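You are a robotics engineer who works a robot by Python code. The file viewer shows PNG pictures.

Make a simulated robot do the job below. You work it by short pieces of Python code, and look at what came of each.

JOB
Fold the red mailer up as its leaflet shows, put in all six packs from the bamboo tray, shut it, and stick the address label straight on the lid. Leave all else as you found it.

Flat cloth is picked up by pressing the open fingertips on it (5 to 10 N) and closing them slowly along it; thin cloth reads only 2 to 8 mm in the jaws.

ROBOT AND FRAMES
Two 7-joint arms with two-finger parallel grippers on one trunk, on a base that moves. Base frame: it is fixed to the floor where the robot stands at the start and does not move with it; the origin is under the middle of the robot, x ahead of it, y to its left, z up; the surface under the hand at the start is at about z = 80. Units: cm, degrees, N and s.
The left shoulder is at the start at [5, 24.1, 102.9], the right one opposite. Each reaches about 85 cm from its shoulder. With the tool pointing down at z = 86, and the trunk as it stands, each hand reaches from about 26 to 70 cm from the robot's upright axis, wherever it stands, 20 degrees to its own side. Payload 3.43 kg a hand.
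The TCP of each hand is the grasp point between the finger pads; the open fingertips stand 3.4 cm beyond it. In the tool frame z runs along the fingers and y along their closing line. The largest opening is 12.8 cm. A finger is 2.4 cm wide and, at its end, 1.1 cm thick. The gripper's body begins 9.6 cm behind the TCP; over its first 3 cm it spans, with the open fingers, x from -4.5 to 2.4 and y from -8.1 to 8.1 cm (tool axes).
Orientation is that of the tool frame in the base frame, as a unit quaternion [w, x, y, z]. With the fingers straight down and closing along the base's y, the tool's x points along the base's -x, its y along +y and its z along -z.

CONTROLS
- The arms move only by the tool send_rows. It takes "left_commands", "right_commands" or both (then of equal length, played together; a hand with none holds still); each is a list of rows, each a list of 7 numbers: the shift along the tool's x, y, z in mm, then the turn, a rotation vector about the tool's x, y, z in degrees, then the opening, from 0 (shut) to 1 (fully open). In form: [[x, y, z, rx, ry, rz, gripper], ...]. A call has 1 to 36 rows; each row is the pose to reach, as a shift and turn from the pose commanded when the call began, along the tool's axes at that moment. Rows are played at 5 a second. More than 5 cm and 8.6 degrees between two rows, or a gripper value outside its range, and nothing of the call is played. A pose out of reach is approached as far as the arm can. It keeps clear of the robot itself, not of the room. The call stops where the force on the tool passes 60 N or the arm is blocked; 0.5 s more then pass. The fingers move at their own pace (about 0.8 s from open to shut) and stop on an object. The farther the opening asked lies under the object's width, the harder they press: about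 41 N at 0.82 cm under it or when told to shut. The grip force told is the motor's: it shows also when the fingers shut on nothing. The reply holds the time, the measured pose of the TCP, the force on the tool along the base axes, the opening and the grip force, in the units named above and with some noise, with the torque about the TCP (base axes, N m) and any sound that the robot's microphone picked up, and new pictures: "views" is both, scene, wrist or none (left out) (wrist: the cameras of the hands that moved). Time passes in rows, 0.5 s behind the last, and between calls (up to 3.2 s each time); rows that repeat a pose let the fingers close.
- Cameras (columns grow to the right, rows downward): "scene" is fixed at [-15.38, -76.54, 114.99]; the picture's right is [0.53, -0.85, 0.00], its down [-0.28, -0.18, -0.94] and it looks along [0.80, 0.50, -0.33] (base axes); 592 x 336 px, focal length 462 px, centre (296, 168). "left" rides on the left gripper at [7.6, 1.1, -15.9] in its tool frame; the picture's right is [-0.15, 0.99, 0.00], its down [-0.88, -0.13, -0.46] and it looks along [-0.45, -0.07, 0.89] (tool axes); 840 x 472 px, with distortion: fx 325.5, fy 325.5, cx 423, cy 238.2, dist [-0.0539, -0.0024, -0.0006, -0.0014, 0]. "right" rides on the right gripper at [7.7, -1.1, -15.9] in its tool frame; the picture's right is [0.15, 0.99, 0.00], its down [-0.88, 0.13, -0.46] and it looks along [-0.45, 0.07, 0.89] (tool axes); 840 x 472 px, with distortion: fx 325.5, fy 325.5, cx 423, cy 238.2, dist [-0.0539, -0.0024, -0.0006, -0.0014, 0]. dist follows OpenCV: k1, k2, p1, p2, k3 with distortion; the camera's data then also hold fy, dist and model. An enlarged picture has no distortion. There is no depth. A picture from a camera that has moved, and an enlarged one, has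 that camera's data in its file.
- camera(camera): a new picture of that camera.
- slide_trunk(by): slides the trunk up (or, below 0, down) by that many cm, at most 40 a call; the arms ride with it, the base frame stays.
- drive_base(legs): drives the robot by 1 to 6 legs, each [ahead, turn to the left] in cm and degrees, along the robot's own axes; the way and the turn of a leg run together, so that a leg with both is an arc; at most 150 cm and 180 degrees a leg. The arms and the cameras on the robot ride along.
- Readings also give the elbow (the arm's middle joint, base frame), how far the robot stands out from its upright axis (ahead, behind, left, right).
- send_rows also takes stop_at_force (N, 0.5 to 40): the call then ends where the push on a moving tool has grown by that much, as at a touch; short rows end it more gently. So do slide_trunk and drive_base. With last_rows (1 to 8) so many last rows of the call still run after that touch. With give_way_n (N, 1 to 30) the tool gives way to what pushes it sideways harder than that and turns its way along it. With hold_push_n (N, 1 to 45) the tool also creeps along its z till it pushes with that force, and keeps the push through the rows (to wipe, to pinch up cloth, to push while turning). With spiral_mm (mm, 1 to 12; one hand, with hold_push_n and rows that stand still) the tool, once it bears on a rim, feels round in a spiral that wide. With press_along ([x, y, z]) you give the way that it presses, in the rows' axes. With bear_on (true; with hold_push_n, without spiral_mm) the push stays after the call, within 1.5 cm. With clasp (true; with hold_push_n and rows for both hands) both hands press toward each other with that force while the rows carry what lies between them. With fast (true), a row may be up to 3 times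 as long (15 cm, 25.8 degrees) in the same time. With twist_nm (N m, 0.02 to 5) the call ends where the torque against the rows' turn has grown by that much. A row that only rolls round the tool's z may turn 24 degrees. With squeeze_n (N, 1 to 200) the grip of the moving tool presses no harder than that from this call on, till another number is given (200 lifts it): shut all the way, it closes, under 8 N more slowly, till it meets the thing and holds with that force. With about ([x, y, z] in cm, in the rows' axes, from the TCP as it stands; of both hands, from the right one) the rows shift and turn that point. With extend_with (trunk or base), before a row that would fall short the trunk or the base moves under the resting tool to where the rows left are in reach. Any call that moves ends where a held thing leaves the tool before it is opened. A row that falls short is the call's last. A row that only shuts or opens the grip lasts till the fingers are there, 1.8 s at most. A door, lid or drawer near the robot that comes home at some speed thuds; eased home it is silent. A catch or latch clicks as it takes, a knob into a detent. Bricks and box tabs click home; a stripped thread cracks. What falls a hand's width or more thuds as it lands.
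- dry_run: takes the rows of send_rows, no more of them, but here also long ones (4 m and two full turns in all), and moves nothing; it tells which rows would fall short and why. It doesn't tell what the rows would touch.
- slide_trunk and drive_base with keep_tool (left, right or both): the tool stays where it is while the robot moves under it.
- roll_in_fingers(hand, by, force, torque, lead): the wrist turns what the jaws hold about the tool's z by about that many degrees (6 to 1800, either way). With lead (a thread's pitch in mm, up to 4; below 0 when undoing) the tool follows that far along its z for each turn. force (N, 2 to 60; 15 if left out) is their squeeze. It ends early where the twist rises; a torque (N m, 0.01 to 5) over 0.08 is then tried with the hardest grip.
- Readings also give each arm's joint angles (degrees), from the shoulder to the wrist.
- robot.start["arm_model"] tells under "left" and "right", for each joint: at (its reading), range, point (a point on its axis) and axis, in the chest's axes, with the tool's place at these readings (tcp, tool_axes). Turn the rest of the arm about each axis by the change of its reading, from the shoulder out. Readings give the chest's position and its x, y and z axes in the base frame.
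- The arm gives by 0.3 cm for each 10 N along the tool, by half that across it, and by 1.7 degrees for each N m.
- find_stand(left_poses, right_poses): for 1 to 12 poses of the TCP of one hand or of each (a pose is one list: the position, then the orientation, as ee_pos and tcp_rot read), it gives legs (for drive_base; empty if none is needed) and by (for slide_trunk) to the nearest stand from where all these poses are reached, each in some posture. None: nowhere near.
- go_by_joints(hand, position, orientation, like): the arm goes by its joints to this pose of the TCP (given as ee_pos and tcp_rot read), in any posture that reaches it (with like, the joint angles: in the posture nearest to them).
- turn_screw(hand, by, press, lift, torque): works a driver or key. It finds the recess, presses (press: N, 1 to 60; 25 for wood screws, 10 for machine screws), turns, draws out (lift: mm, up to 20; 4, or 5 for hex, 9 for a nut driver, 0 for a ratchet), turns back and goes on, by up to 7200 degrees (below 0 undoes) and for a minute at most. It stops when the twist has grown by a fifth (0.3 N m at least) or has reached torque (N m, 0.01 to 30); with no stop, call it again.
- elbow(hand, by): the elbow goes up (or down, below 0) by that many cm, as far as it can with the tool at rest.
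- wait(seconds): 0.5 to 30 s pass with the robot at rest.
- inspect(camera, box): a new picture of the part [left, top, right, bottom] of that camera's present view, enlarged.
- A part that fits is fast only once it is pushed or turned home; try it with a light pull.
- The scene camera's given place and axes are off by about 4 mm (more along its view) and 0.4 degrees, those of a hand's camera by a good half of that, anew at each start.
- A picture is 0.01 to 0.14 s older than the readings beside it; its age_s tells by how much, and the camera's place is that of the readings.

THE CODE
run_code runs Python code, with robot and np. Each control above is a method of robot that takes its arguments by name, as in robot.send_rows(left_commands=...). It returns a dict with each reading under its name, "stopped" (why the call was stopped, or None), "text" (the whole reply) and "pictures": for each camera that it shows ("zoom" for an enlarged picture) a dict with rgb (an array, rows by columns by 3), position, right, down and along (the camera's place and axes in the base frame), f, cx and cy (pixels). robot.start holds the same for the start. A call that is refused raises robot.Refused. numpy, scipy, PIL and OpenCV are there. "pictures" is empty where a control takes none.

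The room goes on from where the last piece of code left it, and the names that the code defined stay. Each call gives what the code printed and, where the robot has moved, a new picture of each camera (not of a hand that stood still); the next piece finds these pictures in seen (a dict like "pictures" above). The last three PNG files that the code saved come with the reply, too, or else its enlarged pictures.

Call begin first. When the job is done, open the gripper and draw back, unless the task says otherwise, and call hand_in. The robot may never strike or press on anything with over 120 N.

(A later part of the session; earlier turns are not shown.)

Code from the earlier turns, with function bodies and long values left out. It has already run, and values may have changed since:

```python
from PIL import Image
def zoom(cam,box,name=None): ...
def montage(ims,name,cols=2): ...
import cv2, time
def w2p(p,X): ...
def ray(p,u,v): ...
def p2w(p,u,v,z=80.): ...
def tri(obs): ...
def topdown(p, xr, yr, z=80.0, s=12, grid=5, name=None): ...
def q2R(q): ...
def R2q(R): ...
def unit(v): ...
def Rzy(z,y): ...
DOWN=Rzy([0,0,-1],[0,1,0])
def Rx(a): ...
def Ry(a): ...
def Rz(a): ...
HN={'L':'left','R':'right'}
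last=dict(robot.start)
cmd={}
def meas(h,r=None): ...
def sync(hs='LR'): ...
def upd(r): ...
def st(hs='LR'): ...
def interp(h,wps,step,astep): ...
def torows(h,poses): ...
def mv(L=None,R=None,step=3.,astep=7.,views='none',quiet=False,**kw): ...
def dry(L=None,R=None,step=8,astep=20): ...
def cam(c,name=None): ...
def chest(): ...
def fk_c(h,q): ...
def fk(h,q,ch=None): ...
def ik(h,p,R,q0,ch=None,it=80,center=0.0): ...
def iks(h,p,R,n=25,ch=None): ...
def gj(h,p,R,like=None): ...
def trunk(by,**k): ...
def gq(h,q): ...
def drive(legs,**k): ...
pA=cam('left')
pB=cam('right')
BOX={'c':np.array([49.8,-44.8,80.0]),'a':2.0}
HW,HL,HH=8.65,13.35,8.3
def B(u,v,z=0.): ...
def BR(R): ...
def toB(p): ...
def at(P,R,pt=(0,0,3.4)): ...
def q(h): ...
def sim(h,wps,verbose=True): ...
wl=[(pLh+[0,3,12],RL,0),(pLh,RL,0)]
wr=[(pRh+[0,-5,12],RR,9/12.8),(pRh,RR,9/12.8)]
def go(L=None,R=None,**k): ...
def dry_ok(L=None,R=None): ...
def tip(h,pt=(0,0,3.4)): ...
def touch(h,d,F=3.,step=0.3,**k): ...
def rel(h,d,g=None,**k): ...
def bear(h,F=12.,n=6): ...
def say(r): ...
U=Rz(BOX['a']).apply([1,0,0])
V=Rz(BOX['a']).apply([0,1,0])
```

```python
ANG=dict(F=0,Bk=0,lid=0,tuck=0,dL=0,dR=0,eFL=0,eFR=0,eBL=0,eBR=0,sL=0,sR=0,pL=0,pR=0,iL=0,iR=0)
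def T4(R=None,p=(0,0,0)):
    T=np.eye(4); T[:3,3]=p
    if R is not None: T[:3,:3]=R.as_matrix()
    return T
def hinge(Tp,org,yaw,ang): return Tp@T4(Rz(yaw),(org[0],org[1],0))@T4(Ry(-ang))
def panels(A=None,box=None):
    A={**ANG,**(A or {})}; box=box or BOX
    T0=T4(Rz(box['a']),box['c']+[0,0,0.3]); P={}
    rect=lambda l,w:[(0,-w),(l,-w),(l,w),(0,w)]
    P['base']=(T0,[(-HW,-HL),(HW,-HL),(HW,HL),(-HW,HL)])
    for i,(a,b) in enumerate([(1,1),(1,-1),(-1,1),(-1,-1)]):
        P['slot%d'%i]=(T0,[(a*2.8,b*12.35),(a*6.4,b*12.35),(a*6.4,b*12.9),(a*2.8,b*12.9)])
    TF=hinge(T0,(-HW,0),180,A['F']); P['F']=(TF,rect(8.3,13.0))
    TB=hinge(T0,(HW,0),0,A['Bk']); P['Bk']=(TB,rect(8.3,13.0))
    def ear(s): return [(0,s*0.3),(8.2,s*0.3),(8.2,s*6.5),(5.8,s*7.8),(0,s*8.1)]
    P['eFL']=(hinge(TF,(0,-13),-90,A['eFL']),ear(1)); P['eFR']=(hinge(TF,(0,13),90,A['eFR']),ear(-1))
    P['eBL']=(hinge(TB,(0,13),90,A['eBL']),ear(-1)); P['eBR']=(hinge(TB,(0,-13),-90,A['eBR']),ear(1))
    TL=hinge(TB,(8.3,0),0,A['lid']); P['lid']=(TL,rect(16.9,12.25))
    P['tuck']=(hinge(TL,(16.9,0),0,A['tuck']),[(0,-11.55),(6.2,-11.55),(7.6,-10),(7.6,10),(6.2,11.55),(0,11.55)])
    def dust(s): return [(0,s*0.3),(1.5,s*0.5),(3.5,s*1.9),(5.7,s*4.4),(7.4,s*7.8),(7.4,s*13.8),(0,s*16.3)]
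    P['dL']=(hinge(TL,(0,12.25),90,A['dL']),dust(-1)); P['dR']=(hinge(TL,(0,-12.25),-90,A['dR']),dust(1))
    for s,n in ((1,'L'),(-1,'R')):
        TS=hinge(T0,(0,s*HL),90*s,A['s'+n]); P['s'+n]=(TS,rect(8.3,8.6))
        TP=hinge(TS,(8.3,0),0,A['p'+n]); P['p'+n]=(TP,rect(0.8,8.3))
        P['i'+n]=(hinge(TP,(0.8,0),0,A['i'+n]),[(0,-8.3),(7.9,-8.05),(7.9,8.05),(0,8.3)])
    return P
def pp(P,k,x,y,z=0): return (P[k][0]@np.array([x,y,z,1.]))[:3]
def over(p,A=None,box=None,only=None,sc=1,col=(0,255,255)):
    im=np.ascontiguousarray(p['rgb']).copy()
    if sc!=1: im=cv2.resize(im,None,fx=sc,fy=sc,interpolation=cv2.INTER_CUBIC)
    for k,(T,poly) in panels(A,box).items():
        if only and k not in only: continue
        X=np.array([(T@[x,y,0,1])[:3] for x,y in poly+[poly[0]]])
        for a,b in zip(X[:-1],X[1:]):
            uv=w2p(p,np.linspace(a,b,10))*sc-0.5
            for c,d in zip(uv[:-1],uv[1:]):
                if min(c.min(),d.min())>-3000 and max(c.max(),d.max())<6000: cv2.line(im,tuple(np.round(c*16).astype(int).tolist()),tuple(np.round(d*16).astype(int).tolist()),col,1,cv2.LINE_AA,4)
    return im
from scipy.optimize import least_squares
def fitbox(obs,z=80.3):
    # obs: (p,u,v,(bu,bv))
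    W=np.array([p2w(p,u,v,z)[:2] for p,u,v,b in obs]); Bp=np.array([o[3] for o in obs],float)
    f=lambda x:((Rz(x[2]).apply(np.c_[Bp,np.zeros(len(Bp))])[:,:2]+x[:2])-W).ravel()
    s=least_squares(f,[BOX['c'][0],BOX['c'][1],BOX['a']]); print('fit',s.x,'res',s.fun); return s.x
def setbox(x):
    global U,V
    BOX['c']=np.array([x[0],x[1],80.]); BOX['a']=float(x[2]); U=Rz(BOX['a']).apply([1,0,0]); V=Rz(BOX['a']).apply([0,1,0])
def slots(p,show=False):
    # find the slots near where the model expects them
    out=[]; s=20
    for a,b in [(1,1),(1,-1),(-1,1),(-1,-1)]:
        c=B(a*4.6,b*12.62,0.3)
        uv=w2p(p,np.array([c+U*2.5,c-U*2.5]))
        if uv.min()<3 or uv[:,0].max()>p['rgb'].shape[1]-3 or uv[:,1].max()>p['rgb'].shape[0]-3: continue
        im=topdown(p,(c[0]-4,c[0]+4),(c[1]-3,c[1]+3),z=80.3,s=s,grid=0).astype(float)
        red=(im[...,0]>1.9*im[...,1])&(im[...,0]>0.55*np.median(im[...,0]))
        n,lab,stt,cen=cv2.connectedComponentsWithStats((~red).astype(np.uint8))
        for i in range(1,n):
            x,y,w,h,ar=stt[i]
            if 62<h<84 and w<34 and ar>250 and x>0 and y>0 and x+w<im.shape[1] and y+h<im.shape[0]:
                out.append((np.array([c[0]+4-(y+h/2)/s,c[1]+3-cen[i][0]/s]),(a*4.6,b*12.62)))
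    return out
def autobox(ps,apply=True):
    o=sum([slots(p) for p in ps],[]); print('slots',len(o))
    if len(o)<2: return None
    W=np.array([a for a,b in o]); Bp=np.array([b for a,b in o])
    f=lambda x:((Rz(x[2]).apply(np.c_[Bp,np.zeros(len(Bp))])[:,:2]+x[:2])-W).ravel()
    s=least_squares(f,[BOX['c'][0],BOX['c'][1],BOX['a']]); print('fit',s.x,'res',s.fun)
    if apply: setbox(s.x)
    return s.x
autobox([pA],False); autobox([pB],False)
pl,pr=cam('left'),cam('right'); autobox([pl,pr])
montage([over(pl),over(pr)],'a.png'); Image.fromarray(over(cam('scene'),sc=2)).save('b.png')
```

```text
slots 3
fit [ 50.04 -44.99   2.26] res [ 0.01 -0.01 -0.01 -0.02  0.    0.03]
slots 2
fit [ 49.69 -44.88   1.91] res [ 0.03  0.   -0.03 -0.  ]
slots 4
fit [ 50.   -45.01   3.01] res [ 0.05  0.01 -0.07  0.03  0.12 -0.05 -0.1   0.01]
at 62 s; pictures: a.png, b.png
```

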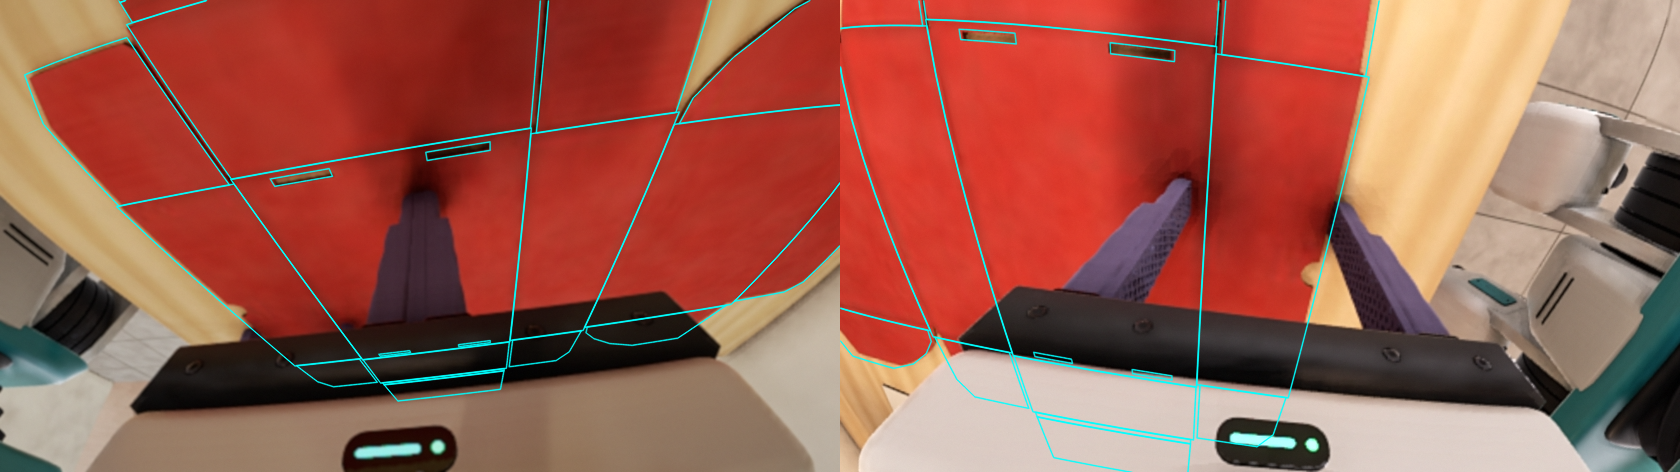

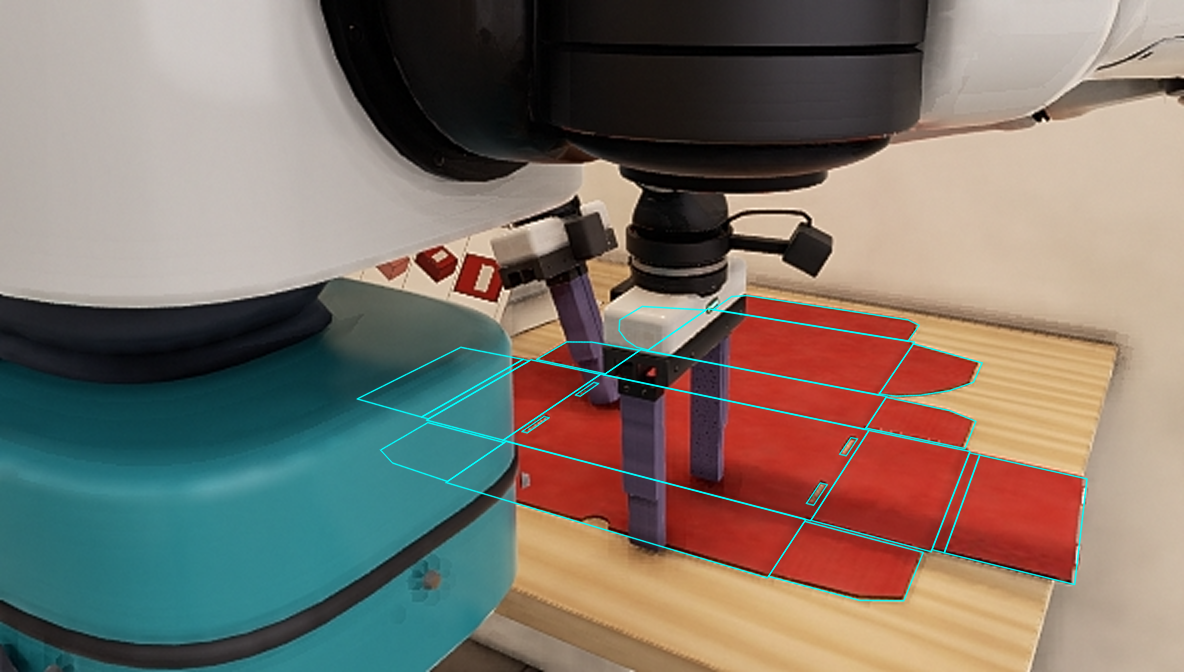

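```python
sync()
RR=BR(Ry(-3)*Rz(90)*DOWN); PADR=(0,4.5,3.4)
mv(R=[(cmd['R'][0]-U*0.6+[0,0,0.5],None),(at(B(-17.5,-2.8,0.6),RR,PADR),RR)],quiet=True)
RL=BR(Rx(-20)*Rz(-90)*DOWN)
mv(L=[(cmd['L'][0]+[0,0,1.5],None),(at(B(2.5,8,1.6),RL),RL,8.5/12.8),(None,None,None),(None,None,None),(None,None,None)],quiet=True)
touch('L',[0,0,-2],F=4,step=0.2); bear('L',25,n=8); st('L')
touch('R',[0,0,-1],F=2,step=0.1); print(toB(tip('R',PADR)))
rel('R',[0,0,0.03])
touch('R',U*1.2,F=4,step=0.1); st(); print(toB(tip('R',PADR)))
```

```text
STOPPED stopped in row 3 (left hand): the force on the tool changed by as much as was asked; the commanded pose now lies on the row's line, as far along as the tool got
L p [ 51.79 -35.71  83.81] z [ 0.02 -0.34 -0.94] y [1.   0.05 0.  ] F [-4.6, 5.9, 24.7] T [0.2, 0.16, -0.05] w 8.4 g 0.1 J [80.2, 29.0, -94.2, 82.5, 94.8, -64.0, -37.5] el [32.46, -5.11, 111.5]
STOPPED stopped in row 8 (right hand): the force on the tool changed by as much as was asked; the commanded pose now lies on the row's line, as far along as the tool got
[-17.64  -2.95   0.02]
L p [ 51.8  -35.72  83.81] z [ 0.02 -0.34 -0.94] y [1.   0.05 0.  ] F [-3.7, 6.4, 24.1] T [0.19, 0.14, -0.03] w 8.4 g 0.0 J [80.2, 28.9, -94.2, 82.5, 94.8, -64.0, -37.5] el [32.46, -5.11, 111.5]
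R p [ 37.9  -48.52  83.81] z [ 0.06  0.   -1.  ] y [-1.   -0.05 -0.06] F [-0.2, -0.2, 0.0] T [0.03, 0.0, -0.01] w 8.99 g 0.0 J [88.9, 24.1, -106.1, 112.6, 79.3, -75.1, -1.5] el [35.25, -77.62, 115.21]
[-16.57  -2.87   0.16]
at 72 s; pictures: scene, right, left
```

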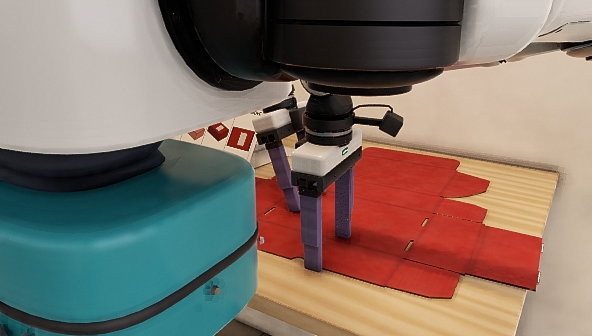

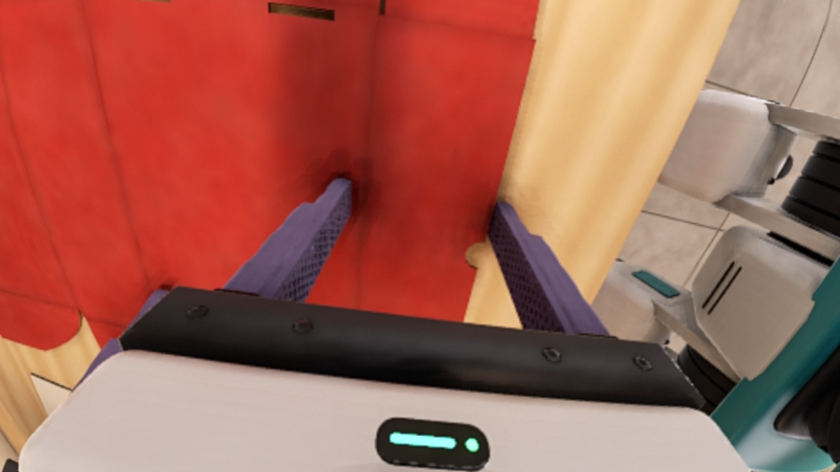

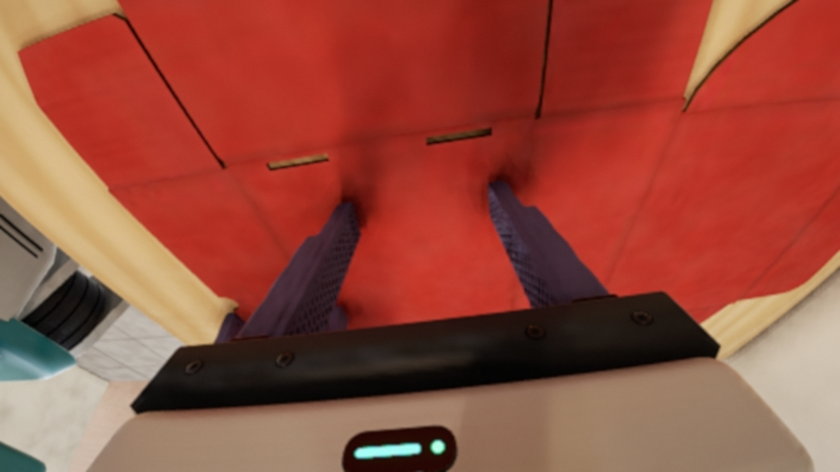

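```python
touch('R',U*0.6,F=4,step=0.06); st('R'); print(toB(tip('R',PADR)))
a=zoom('right',[440,170,580,290])['rgb']; b=zoom('scene',[280,240,350,285])['rgb']; montage([a,b],'a.png')
autobox([cam('left'),cam('right')],False)
```

```text
STOPPED stopped in row 5 (right hand): the force on the tool changed by as much as was asked; the commanded pose now lies on the row's line, as far along as the tool got
R p [ 38.   -48.56  83.67] z [ 0.05 -0.   -1.  ] y [-1.   -0.05 -0.05] F [-1.0, -1.1, 0.1] T [-0.01, 0.06, -0.02] w 9.04 g 1.2 J [88.8, 24.0, -106.0, 112.0, 79.8, -75.2, -2.2] el [34.99, -77.44, 115.04]
[-16.5   -2.94   0.05]
slots 3
fit [ 50.37 -45.2    2.73] res [ 0.03  0.07 -0.02  0.11 -0.02 -0.18]
at 74 s; pictures: scene, a.png
```

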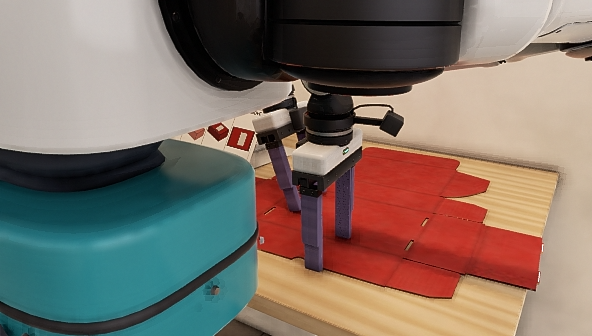

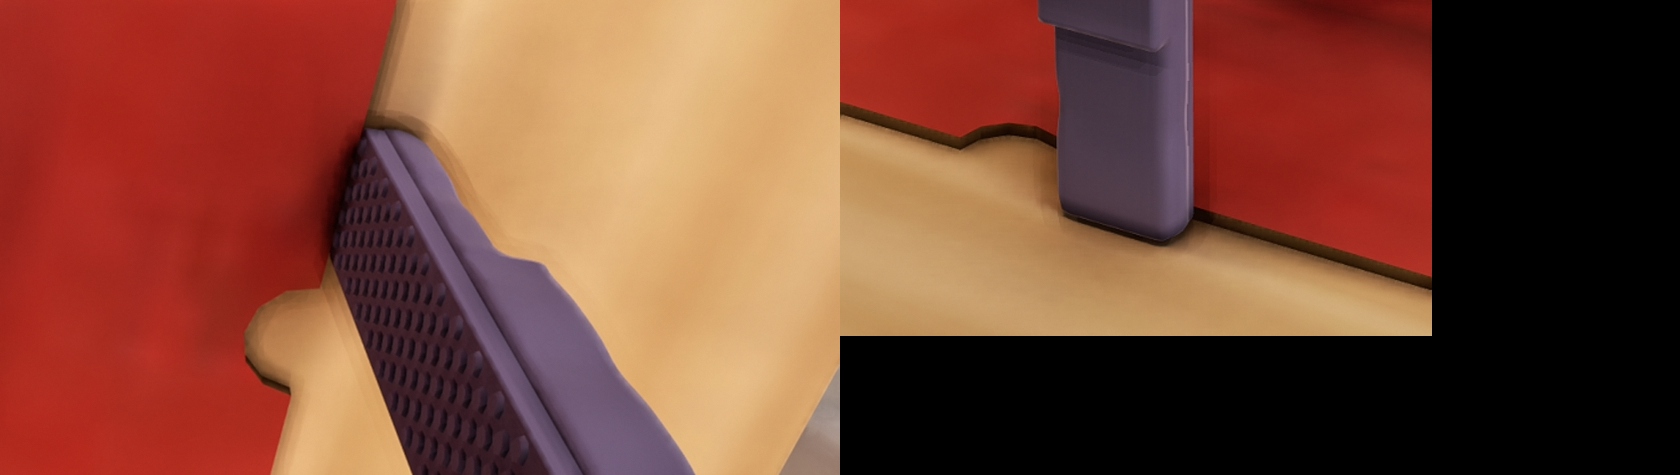

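```python
setbox([50.37,-45.15,2.8])
p0=cmd['R'][0].copy()+U*0.2
arc=lambda th,r=8.3:p0+U*r*(1-np.cos(np.radians(th)))+np.array([0,0,r*np.sin(np.radians(th))])
mv(R=[(p0,None),(p0,None)],quiet=True); st('R')
mv(R=[(arc(t),None) for t in (1,2,3,4,6,8,10)],quiet=True); st('R')
mv(R=[(arc(t),None) for t in (13,16,19,22,25,25,25)],quiet=True); st()
zoom('scene',[250,190,470,310],'a.png');
```

```text
R p [ 38.02 -48.55  83.7 ] z [ 0.05 -0.   -1.  ] y [-1.   -0.05 -0.05] F [-4.3, -2.2, -0.2] T [-0.03, 0.11, 0.05] w 9.08 g 2.2 J [88.8, 24.0, -106.0, 112.1, 79.6, -75.2, -2.2] el [35.52, -77.58, 114.75]
R p [ 38.18 -48.42  85.22] z [ 0.06  0.   -1.  ] y [-1.   -0.05 -0.06] F [0.2, -0.4, 0.7] T [0.0, 0.01, -0.01] w 9.01 g 0.0 J [90.2, 24.5, -104.6, 112.9, 81.0, -76.3, -2.2] el [34.81, -77.76, 115.98]
L p [ 51.82 -35.74  83.81] z [ 0.02 -0.34 -0.94] y [1.   0.05 0.  ] F [-3.0, 6.6, 24.6] T [0.17, 0.15, 0.04] w 8.4 g 0.0 J [80.2, 28.9, -94.2, 82.5, 94.8, -64.0, -37.4] el [32.58, -5.19, 111.39]
R p [ 38.92 -48.37  87.16] z [ 0.06  0.   -1.  ] y [-1.   -0.05 -0.06] F [-0.1, -0.7, -1.2] T [-0.03, 0.01, 0.0] w 9.01 g 0.1 J [92.0, 24.8, -102.7, 112.3, 83.8, -78.1, -3.8] el [34.77, -77.51, 116.71]
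at 78 s; pictures: scene, right, a.png
```

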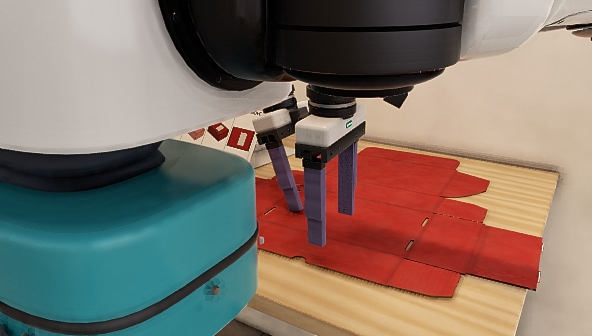

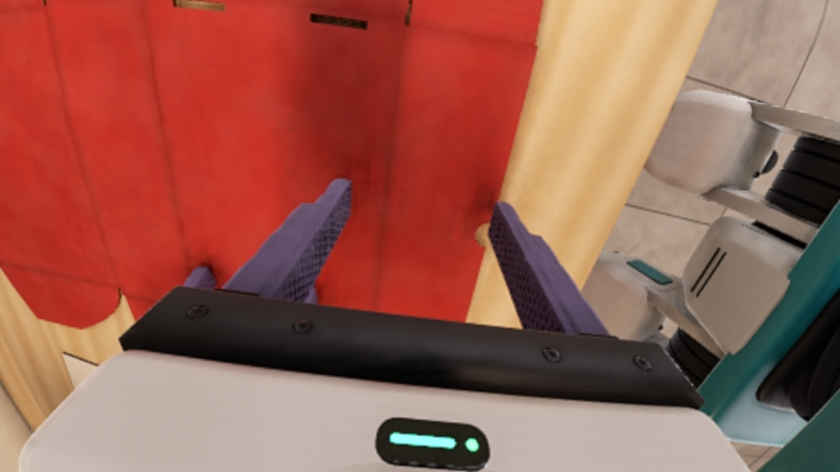

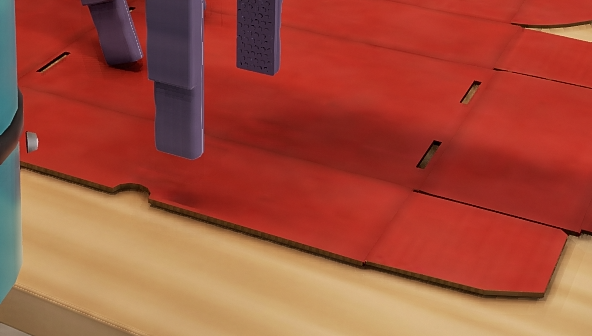

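```python
z1=zoom('scene',[370,255,470,311]); z2=zoom('scene',[270,240,370,296])
montage([z1['rgb'],z2['rgb'],over(z1),over(z2)],'a.png')
```

```text
at 78 s; pictures: a.png
```

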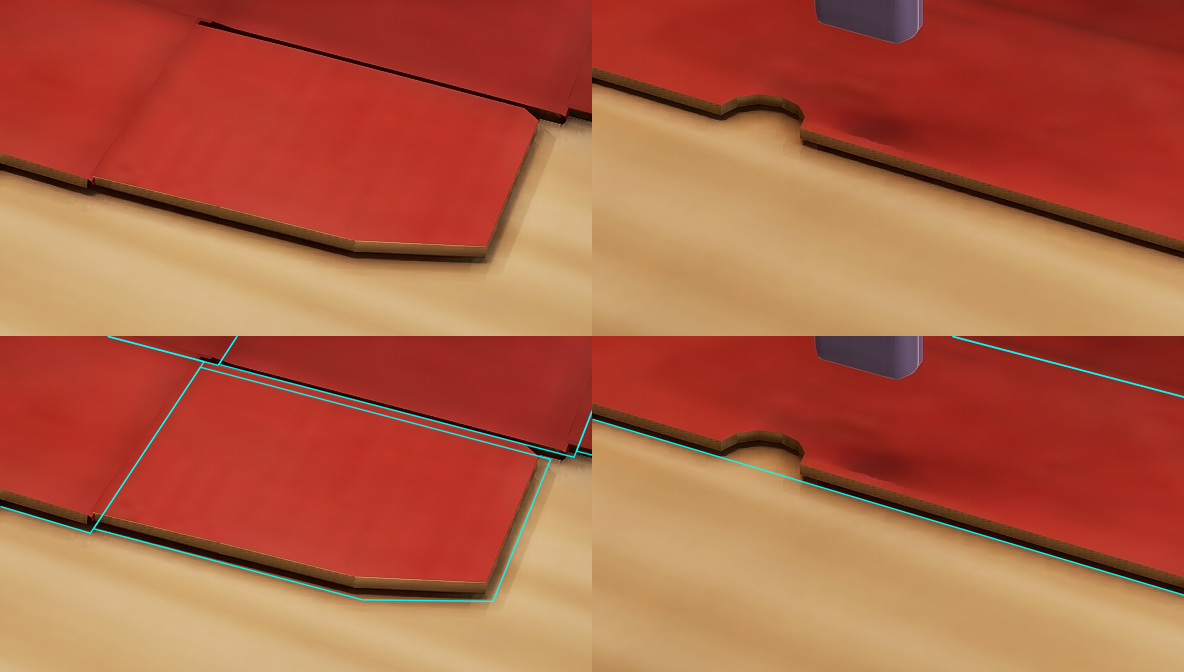

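```python
mv(R=[(at(B(-17.6,-2.8,3),RR,PADR),RR),(at(B(-17.6,-2.8,0.15),RR,PADR),RR)],quiet=True,step=1.5)
touch('R',U*1.2,F=3,step=0.08); st('R'); print(toB(tip('R',PADR)))
p0=cmd['R'][0].copy()
def along(h,d): return [float(x) for x in cmd[h][1].inv().apply(unit(d))]
mv(R=[(p0,None)]*3+[(arc(t),None) for t in (1,2,3,4.5,6,8,10,12,14,16,18,20,20)],hold_push_n=6,press_along=along('R',U)); st(); print(toB(tip('R',PADR)))
zoom('scene',[250,190,470,310],'a.png');
```

```text
STOPPED stopped in row 14 (right hand): the force on the tool changed by as much as was asked; the commanded pose now lies on the row's line, as far along as the tool got
R p [ 38.11 -48.49  83.78] z [ 0.06  0.   -1.  ] y [-1.   -0.05 -0.06] F [-1.1, 0.3, -0.1] T [-0.01, 0.05, 0.01] w 9.01 g 0.9 J [88.1, 24.2, -105.1, 112.4, 78.9, -75.9, -1.9] el [35.23, -77.56, 114.81]
[-16.7   -2.75   0.12]
L p [ 51.92 -35.82  83.88] z [ 0.02 -0.34 -0.94] y [1.   0.05 0.  ] F [-2.4, 3.9, 24.9] T [0.15, 0.17, 0.16] w 8.41 g 0.1 J [80.1, 29.0, -94.1, 82.5, 94.8, -63.8, -37.2] el [32.42, -5.19, 111.33]
R p [ 40.   -48.28  86.73] z [ 0.06  0.   -1.  ] y [-1.   -0.05 -0.06] F [-0.6, 0.1, -0.2] T [-0.01, 0.0, 0.02] w 9.0 g 0.0 J [90.7, 24.4, -102.1, 110.0, 83.3, -78.3, -5.6] el [35.19, -77.68, 116.34]
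[-14.8   -2.63   3.07]
at 86 s; pictures: scene, right, a.png
```

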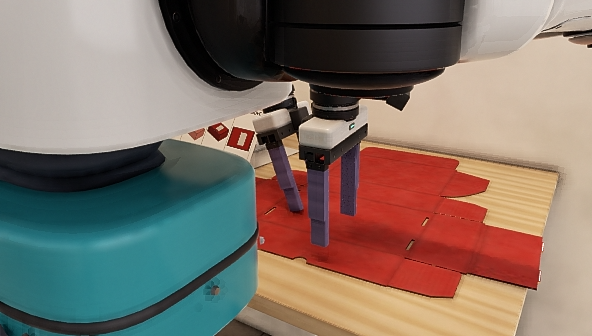

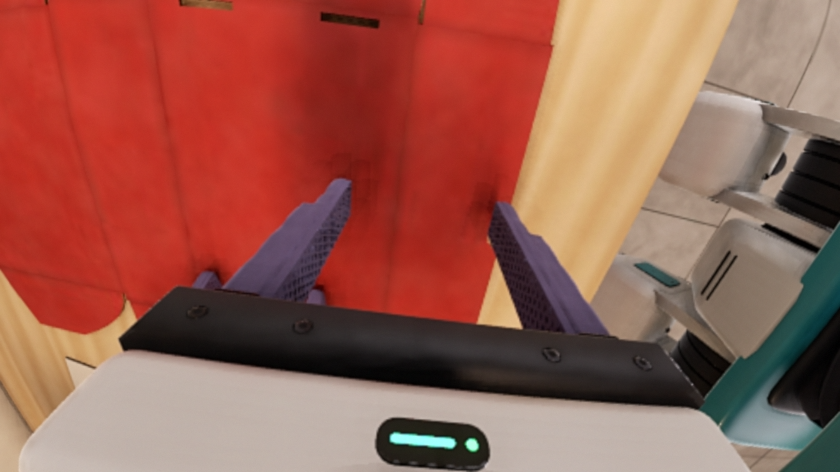

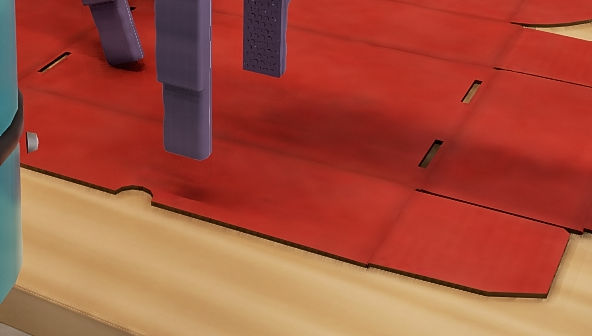

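```python
mv(R=[(at(B(-17.5,-2.8,3),RR,PADR),RR),(at(B(-17.5,-2.8,0.15),RR,PADR),RR)],quiet=True,step=1.5)
touch('R',[0,0,-0.6],F=2,step=0.1); print(toB(tip('R',PADR)))
touch('R',U*1.4,F=4,step=0.08); st('R'); print(toB(tip('R',PADR)))
p0=cmd['R'][0].copy()+U*0.25
ims=[]
for t in (0,1.5,3,5,8,11):
    mv(R=[(arc(t),None)]*3,quiet=True)
    print(t,toB(tip('R',PADR)),last['right_force'],last['right_finger_force'],last['left_force'])
    ims.append(zoom('scene',[280,232,360,282])['rgb'])
montage(ims,'a.png',3)
```

```text
STOPPED stopped in row 3 (right hand): the force on the tool changed by as much as was asked; the commanded pose now lies on the row's line, as far along as the tool got
[-17.47  -2.65   0.01]
STOPPED stopped in row 16 (right hand): the force on the tool changed by as much as was asked; the commanded pose now lies on the row's line, as far along as the tool got
R p [ 38.06 -48.62  83.65] z [ 0.05  0.01 -1.  ] y [-1.   -0.05 -0.05] F [-1.0, 0.3, 0.1] T [0.04, 0.03, 0.0] w 9.01 g 0.5 J [87.0, 24.9, -104.1, 112.0, 78.8, -76.3, -3.0] el [34.89, -78.15, 114.33]
[-16.79  -2.84   0.03]
0 [-16.75  -2.87   0.02] [-5.1, 1.0, -0.6] 2.3 [-1.6, 4.1, 24.6]
1.5 [-16.64  -2.87   0.2 ] [-4.4, 0.4, 0.1] 2.1 [-2.7, 3.2, 24.3]
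3 [-16.69  -2.86   0.28] [-4.4, 0.1, -0.6] 2.4 [-1.6, 3.5, 24.8]
5 [-16.4   -2.89   0.6 ] [-0.5, -0.5, 0.7] 0.1 [-3.0, 4.4, 25.0]
8 [-16.24  -2.88   1.2 ] [0.0, 0.2, -0.2] 0.1 [-2.5, 4.9, 25.2]
11 [-16.18  -2.83   1.61] [0.9, 0.5, -0.4] 0.0 [-2.2, 3.6, 24.9]
at 96 s; pictures: scene, right, a.png
```

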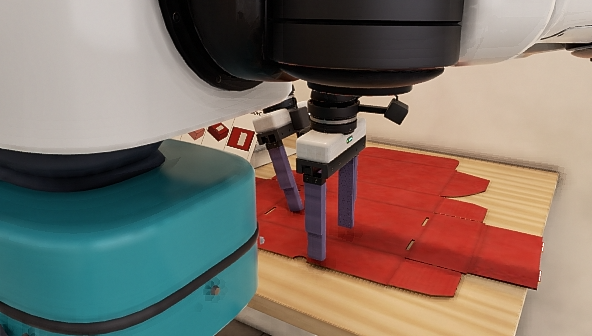

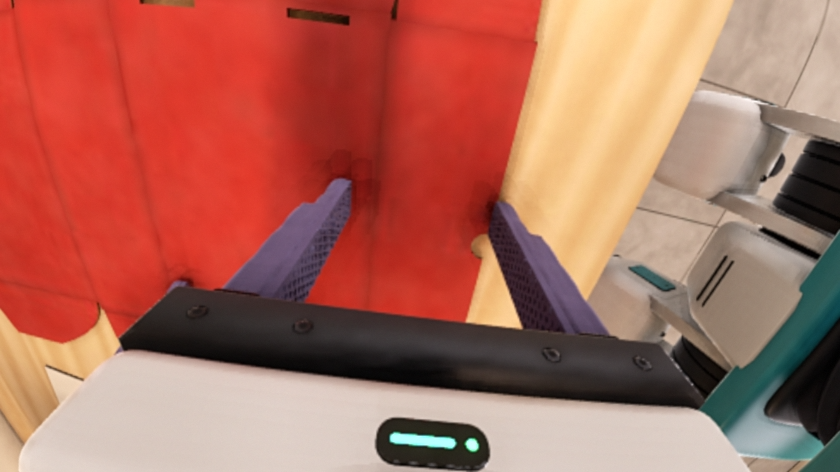

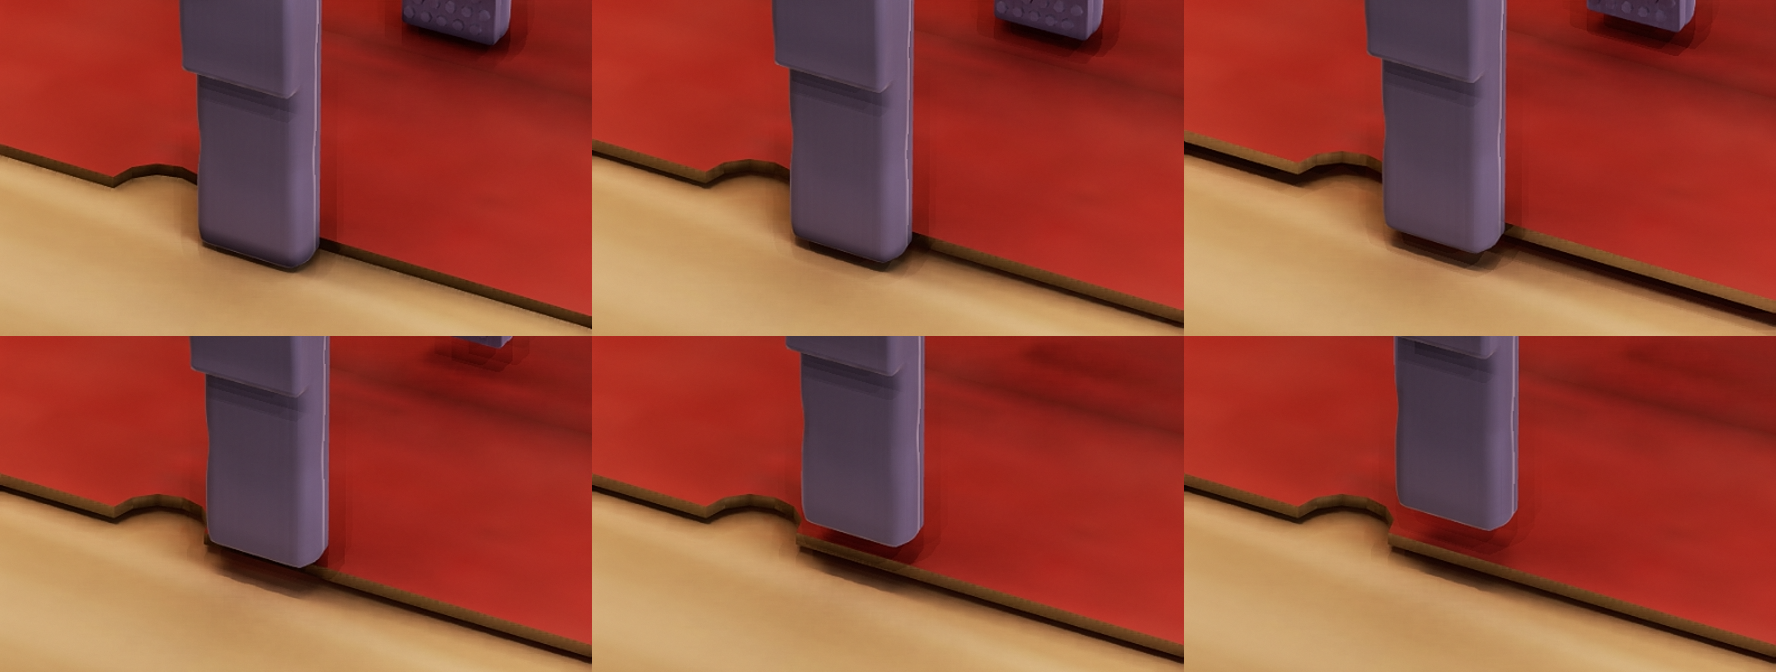

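```python
mv(R=[(at(B(-17.5,-2.8,2),RR,PADR),RR),(at(B(-17.5,-2.8,0.1),RR,PADR),RR)],quiet=True,step=1.5)
touch('R',U*1.4,F=3,step=0.08); print(toB(tip('R',PADR)))
p0=cmd['R'][0].copy()+U*0.35
mv(R=[(p0,None),(p0,None)]+[(arc(t)+U*e,None) for t,e in ((8,0.05),(20,0.1),(32,0.15),(40,0.15),(40,0.15),(40,0.15))],quiet=True)
st(); print(toB(tip('R',PADR)))
zoom('scene',[250,190,470,310],'a.png');
```

```text
STOPPED stopped in row 13 (right hand): the force on the tool changed by as much as was asked; the commanded pose now lies on the row's line, as far along as the tool got
[-16.7   -2.74  -0.05]
L p [ 52.04 -35.66  83.88] z [ 0.02 -0.34 -0.94] y [1.   0.06 0.  ] F [-0.7, 3.2, 24.4] T [0.09, 0.22, 0.31] w 8.41 g 0.1 J [80.1, 29.0, -94.1, 82.4, 94.7, -63.6, -37.0] el [32.42, -5.19, 111.33]
R p [ 40.39 -48.48  89.06] z [ 0.05 -0.01 -1.  ] y [-1.   -0.06 -0.04] F [-6.0, -2.2, 0.5] T [-0.07, 0.21, 0.07] w 9.06 g 2.8 J [91.4, 24.7, -98.6, 109.0, 86.2, -82.2, -7.9] el [35.05, -77.85, 116.82]
[-14.47  -2.93   5.46]
at 102 s; pictures: scene, right, a.png
```

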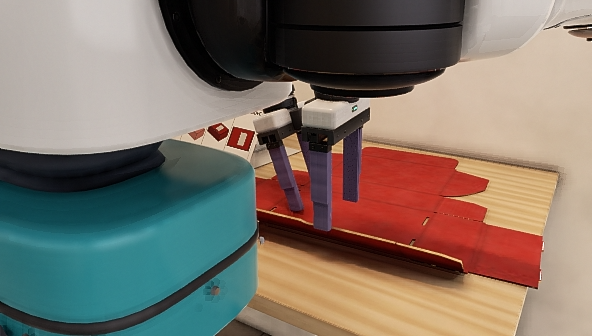

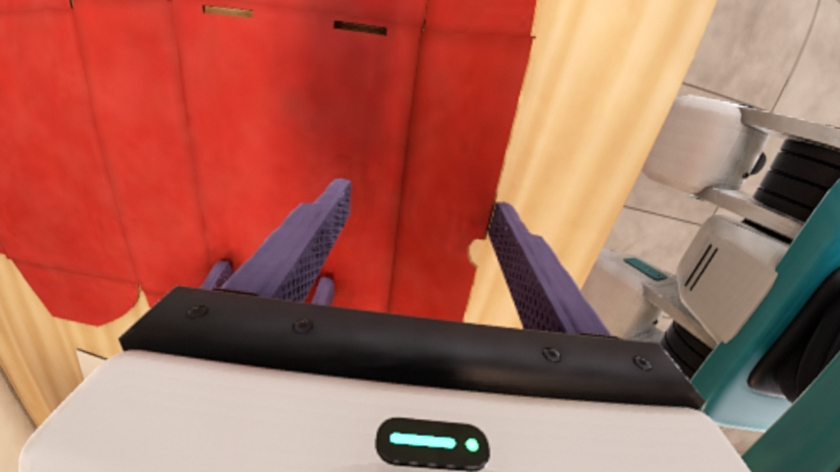

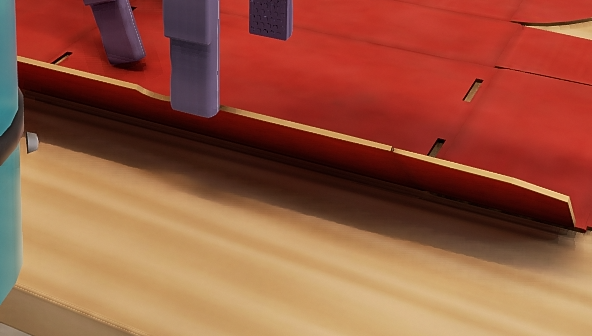

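```python
def padR(u,v,z): return (at(B(u,v,z),RR,PADR),RR)
mv(R=[padR(-13.6,-2.8,6.2),padR(-12.6,-2.8,6.7),padR(-11.5,-2.8,6.8)],quiet=True,step=1.2); st('R')
mv(R=[padR(-10,-2.8,6.5),padR(-8.9,-2.8,6.5),(None,),(None,),(None,)],quiet=True,step=1); st('R')
a=cam('scene')
mv(R=[padR(-14,-2.8,6.5)],quiet=True,step=1); st('R')
b=cam('scene')
montage([cv2.resize(x['rgb'][130:320,250:560],None,fx=2,fy=2) for x in (a,b)],'a.png')
```

```text
R p [ 43.11 -48.24  90.66] z [ 0.04 -0.   -1.  ] y [-1.   -0.06 -0.04] F [-5.8, -0.2, 2.3] T [-0.02, 0.32, 0.04] w 9.05 g 2.3 J [92.4, 23.9, -96.7, 103.0, 88.6, -83.6, -13.1] el [35.19, -77.43, 117.21]
R p [ 45.76 -48.09  90.25] z [ 0.05  0.   -1.  ] y [-1.   -0.06 -0.05] F [-2.4, -0.9, 1.1] T [0.0, 0.14, 0.03] w 9.03 g 1.4 J [93.2, 22.4, -97.8, 97.2, 89.7, -82.1, -17.7] el [35.18, -76.53, 117.46]
R p [ 40.79 -48.36  90.36] z [ 0.05  0.   -1.  ] y [-1.   -0.06 -0.05] F [0.1, -0.3, 0.2] T [0.0, 0.02, 0.02] w 8.99 g 0.1 J [93.3, 25.1, -97.8, 108.9, 87.8, -82.5, -8.4] el [35.01, -78.05, 117.25]
at 106 s; pictures: scene, right, a.png
```

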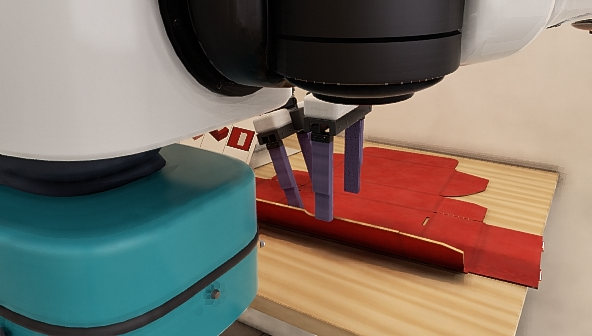

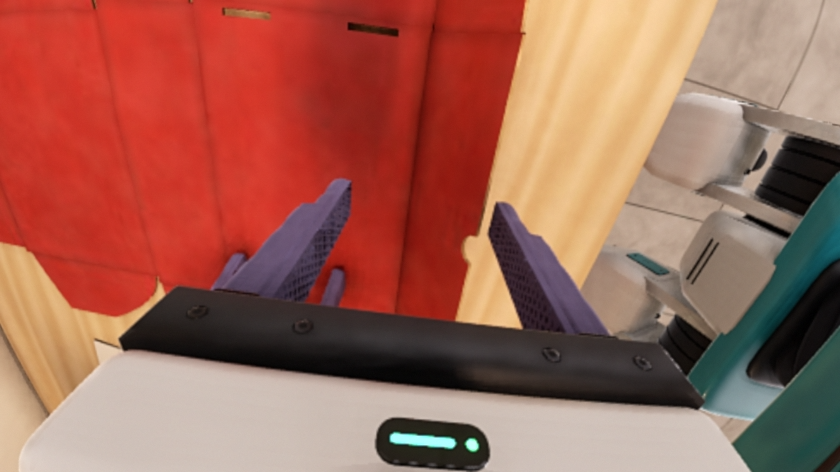

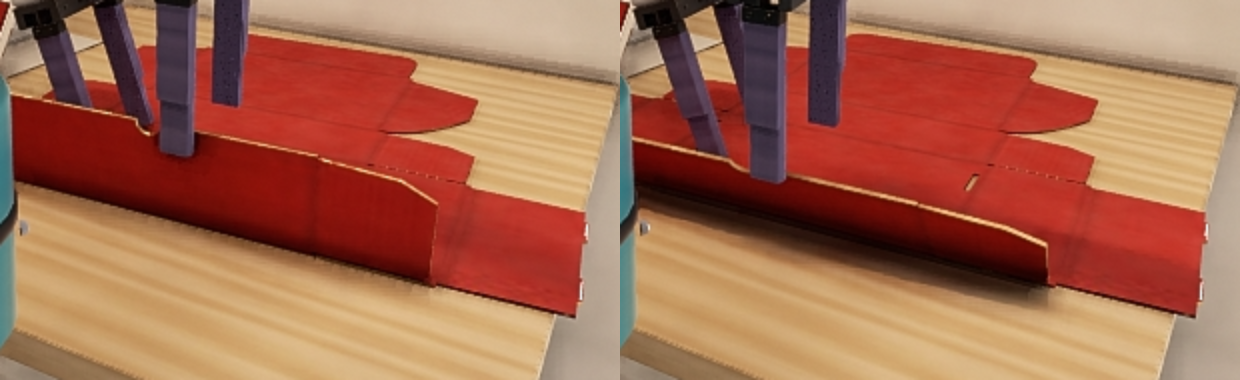

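```python
pl,pr=cam('left'),cam('right'); autobox([pl,pr])
ANG['F']=52
zs=zoom('scene',[250,170,550,310])
montage([over(pl),over(pr),over(zs)],'a.png')
```

```text
slots 4
fit [ 50.61 -45.08   3.64] res [ 0.05 -0.01 -0.04 -0.03  0.09  0.03 -0.1   0.02]
at 106 s; pictures: a.png
```

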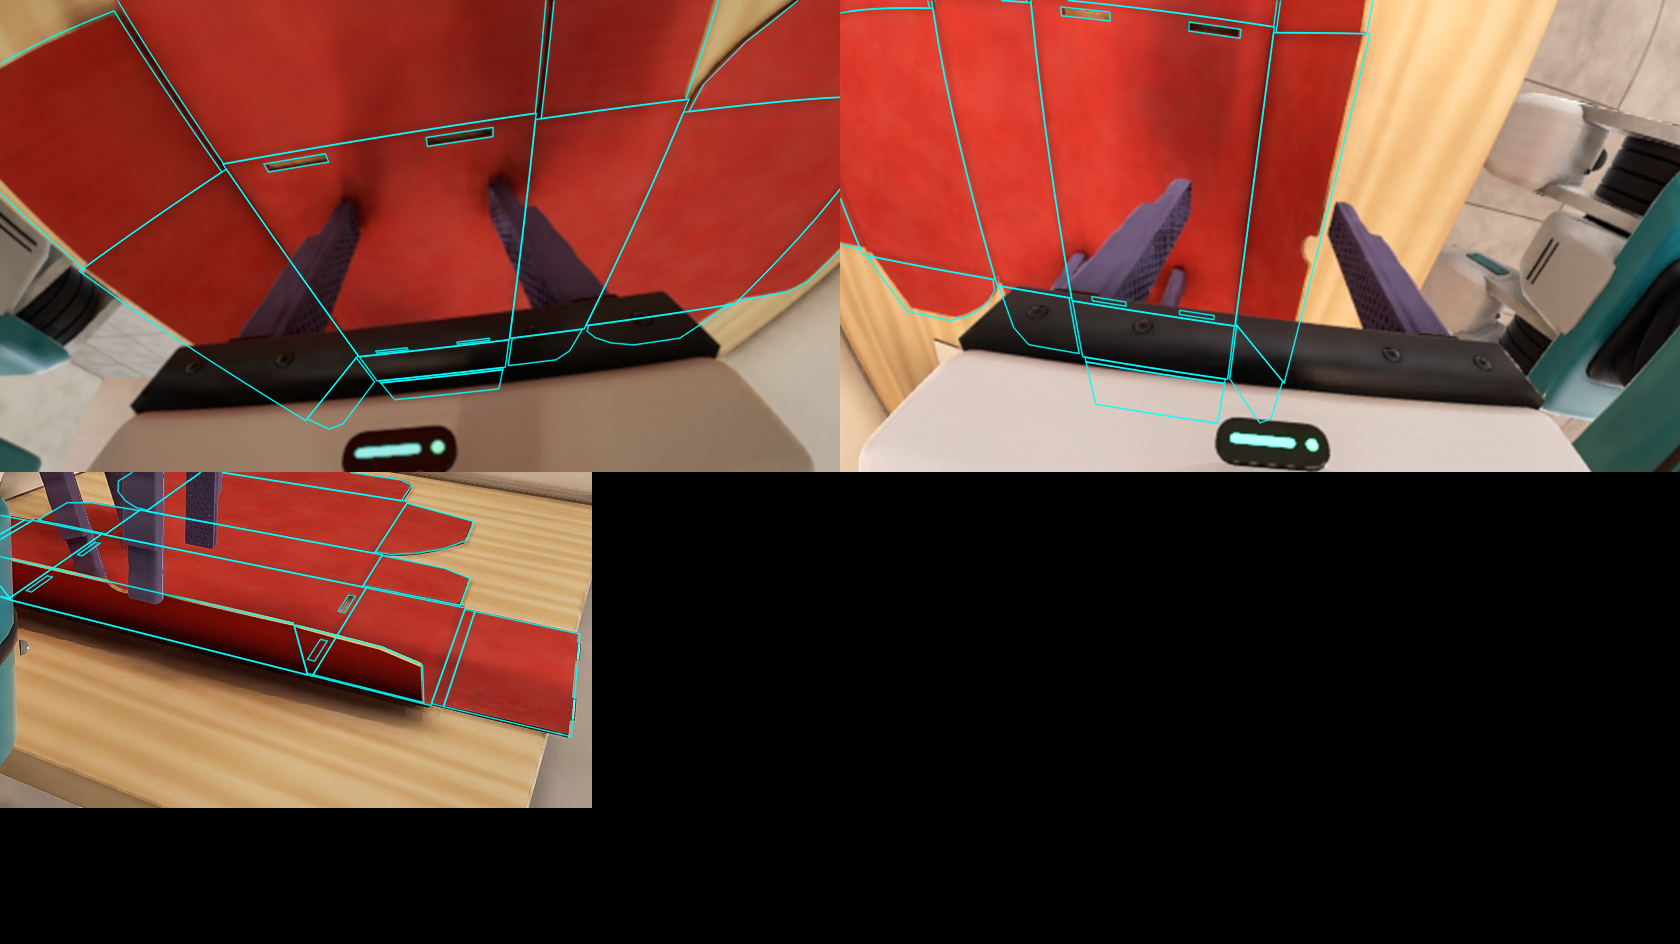

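```python
def hold(h,u,v,R,w,F=25,lift=1.5,zs=1.8):
    sync(h)
    mv(**{h:[(cmd[h][0]+[0,0,lift],None),(at(B(u,v,zs),R),R,w/12.8),(None,),(None,),(None,)]},quiet=True)
    touch(h,[0,0,-2.2],F=3,step=0.2); bear(h,F,n=6)
RL=BR(Rx(-20)*Rz(-90)*DOWN); RR=BR(Ry(-3)*Rz(90)*DOWN)
hold('L',4.8,8,RL,5,F=22)
def fw(th,r=6.):
    t=np.radians(th); return (-HW-r*np.cos(t)-0.3*np.sin(t), 0.3+r*np.sin(t)-0.3*np.cos(t))
mv(R=[padR(-14,-2.8,5.6)]+[padR(-11.5,-2.8,6.0)]+[padR(fw(t)[0],-2.8,fw(t)[1]) for t in (90,100,110,120,127,127,127,127)],quiet=True,step=1.2); st('R')
a=zoom('scene',[250,170,550,310])
mv(R=[padR(-12,-2.8,6.5)],quiet=True,step=1)
pl,pr=cam('left'),cam('right'); autobox([pl,pr])
b=zoom('scene',[250,170,550,310])
montage([over(a,dict(F=127)),over(b,dict(F=90)),over(pr,dict(F=90)),over(pl,dict(F=90))],'a.png')
```

```text
WARN off L 1.18 0.8
STOPPED stopped in row 3 (left hand): the force on the tool changed by as much as was asked; the commanded pose now lies on the row's line, as far along as the tool got
R p [ 49.82 -48.02  89.02] z [ 0.05  0.01 -1.  ] y [-1.   -0.07 -0.05] F [-2.2, -0.2, 4.1] T [-0.02, 0.26, -0.04] w 9.04 g 1.6 J [90.4, 19.2, -96.6, 86.3, 88.6, -82.5, -25.6] el [35.97, -74.9, 115.95]
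slots 4
fit [ 50.86 -45.31   3.28] res [ 0.03  0.13 -0.05  0.12  0.12 -0.12 -0.11 -0.13]
at 114 s; pictures: scene, right, left, a.png
```

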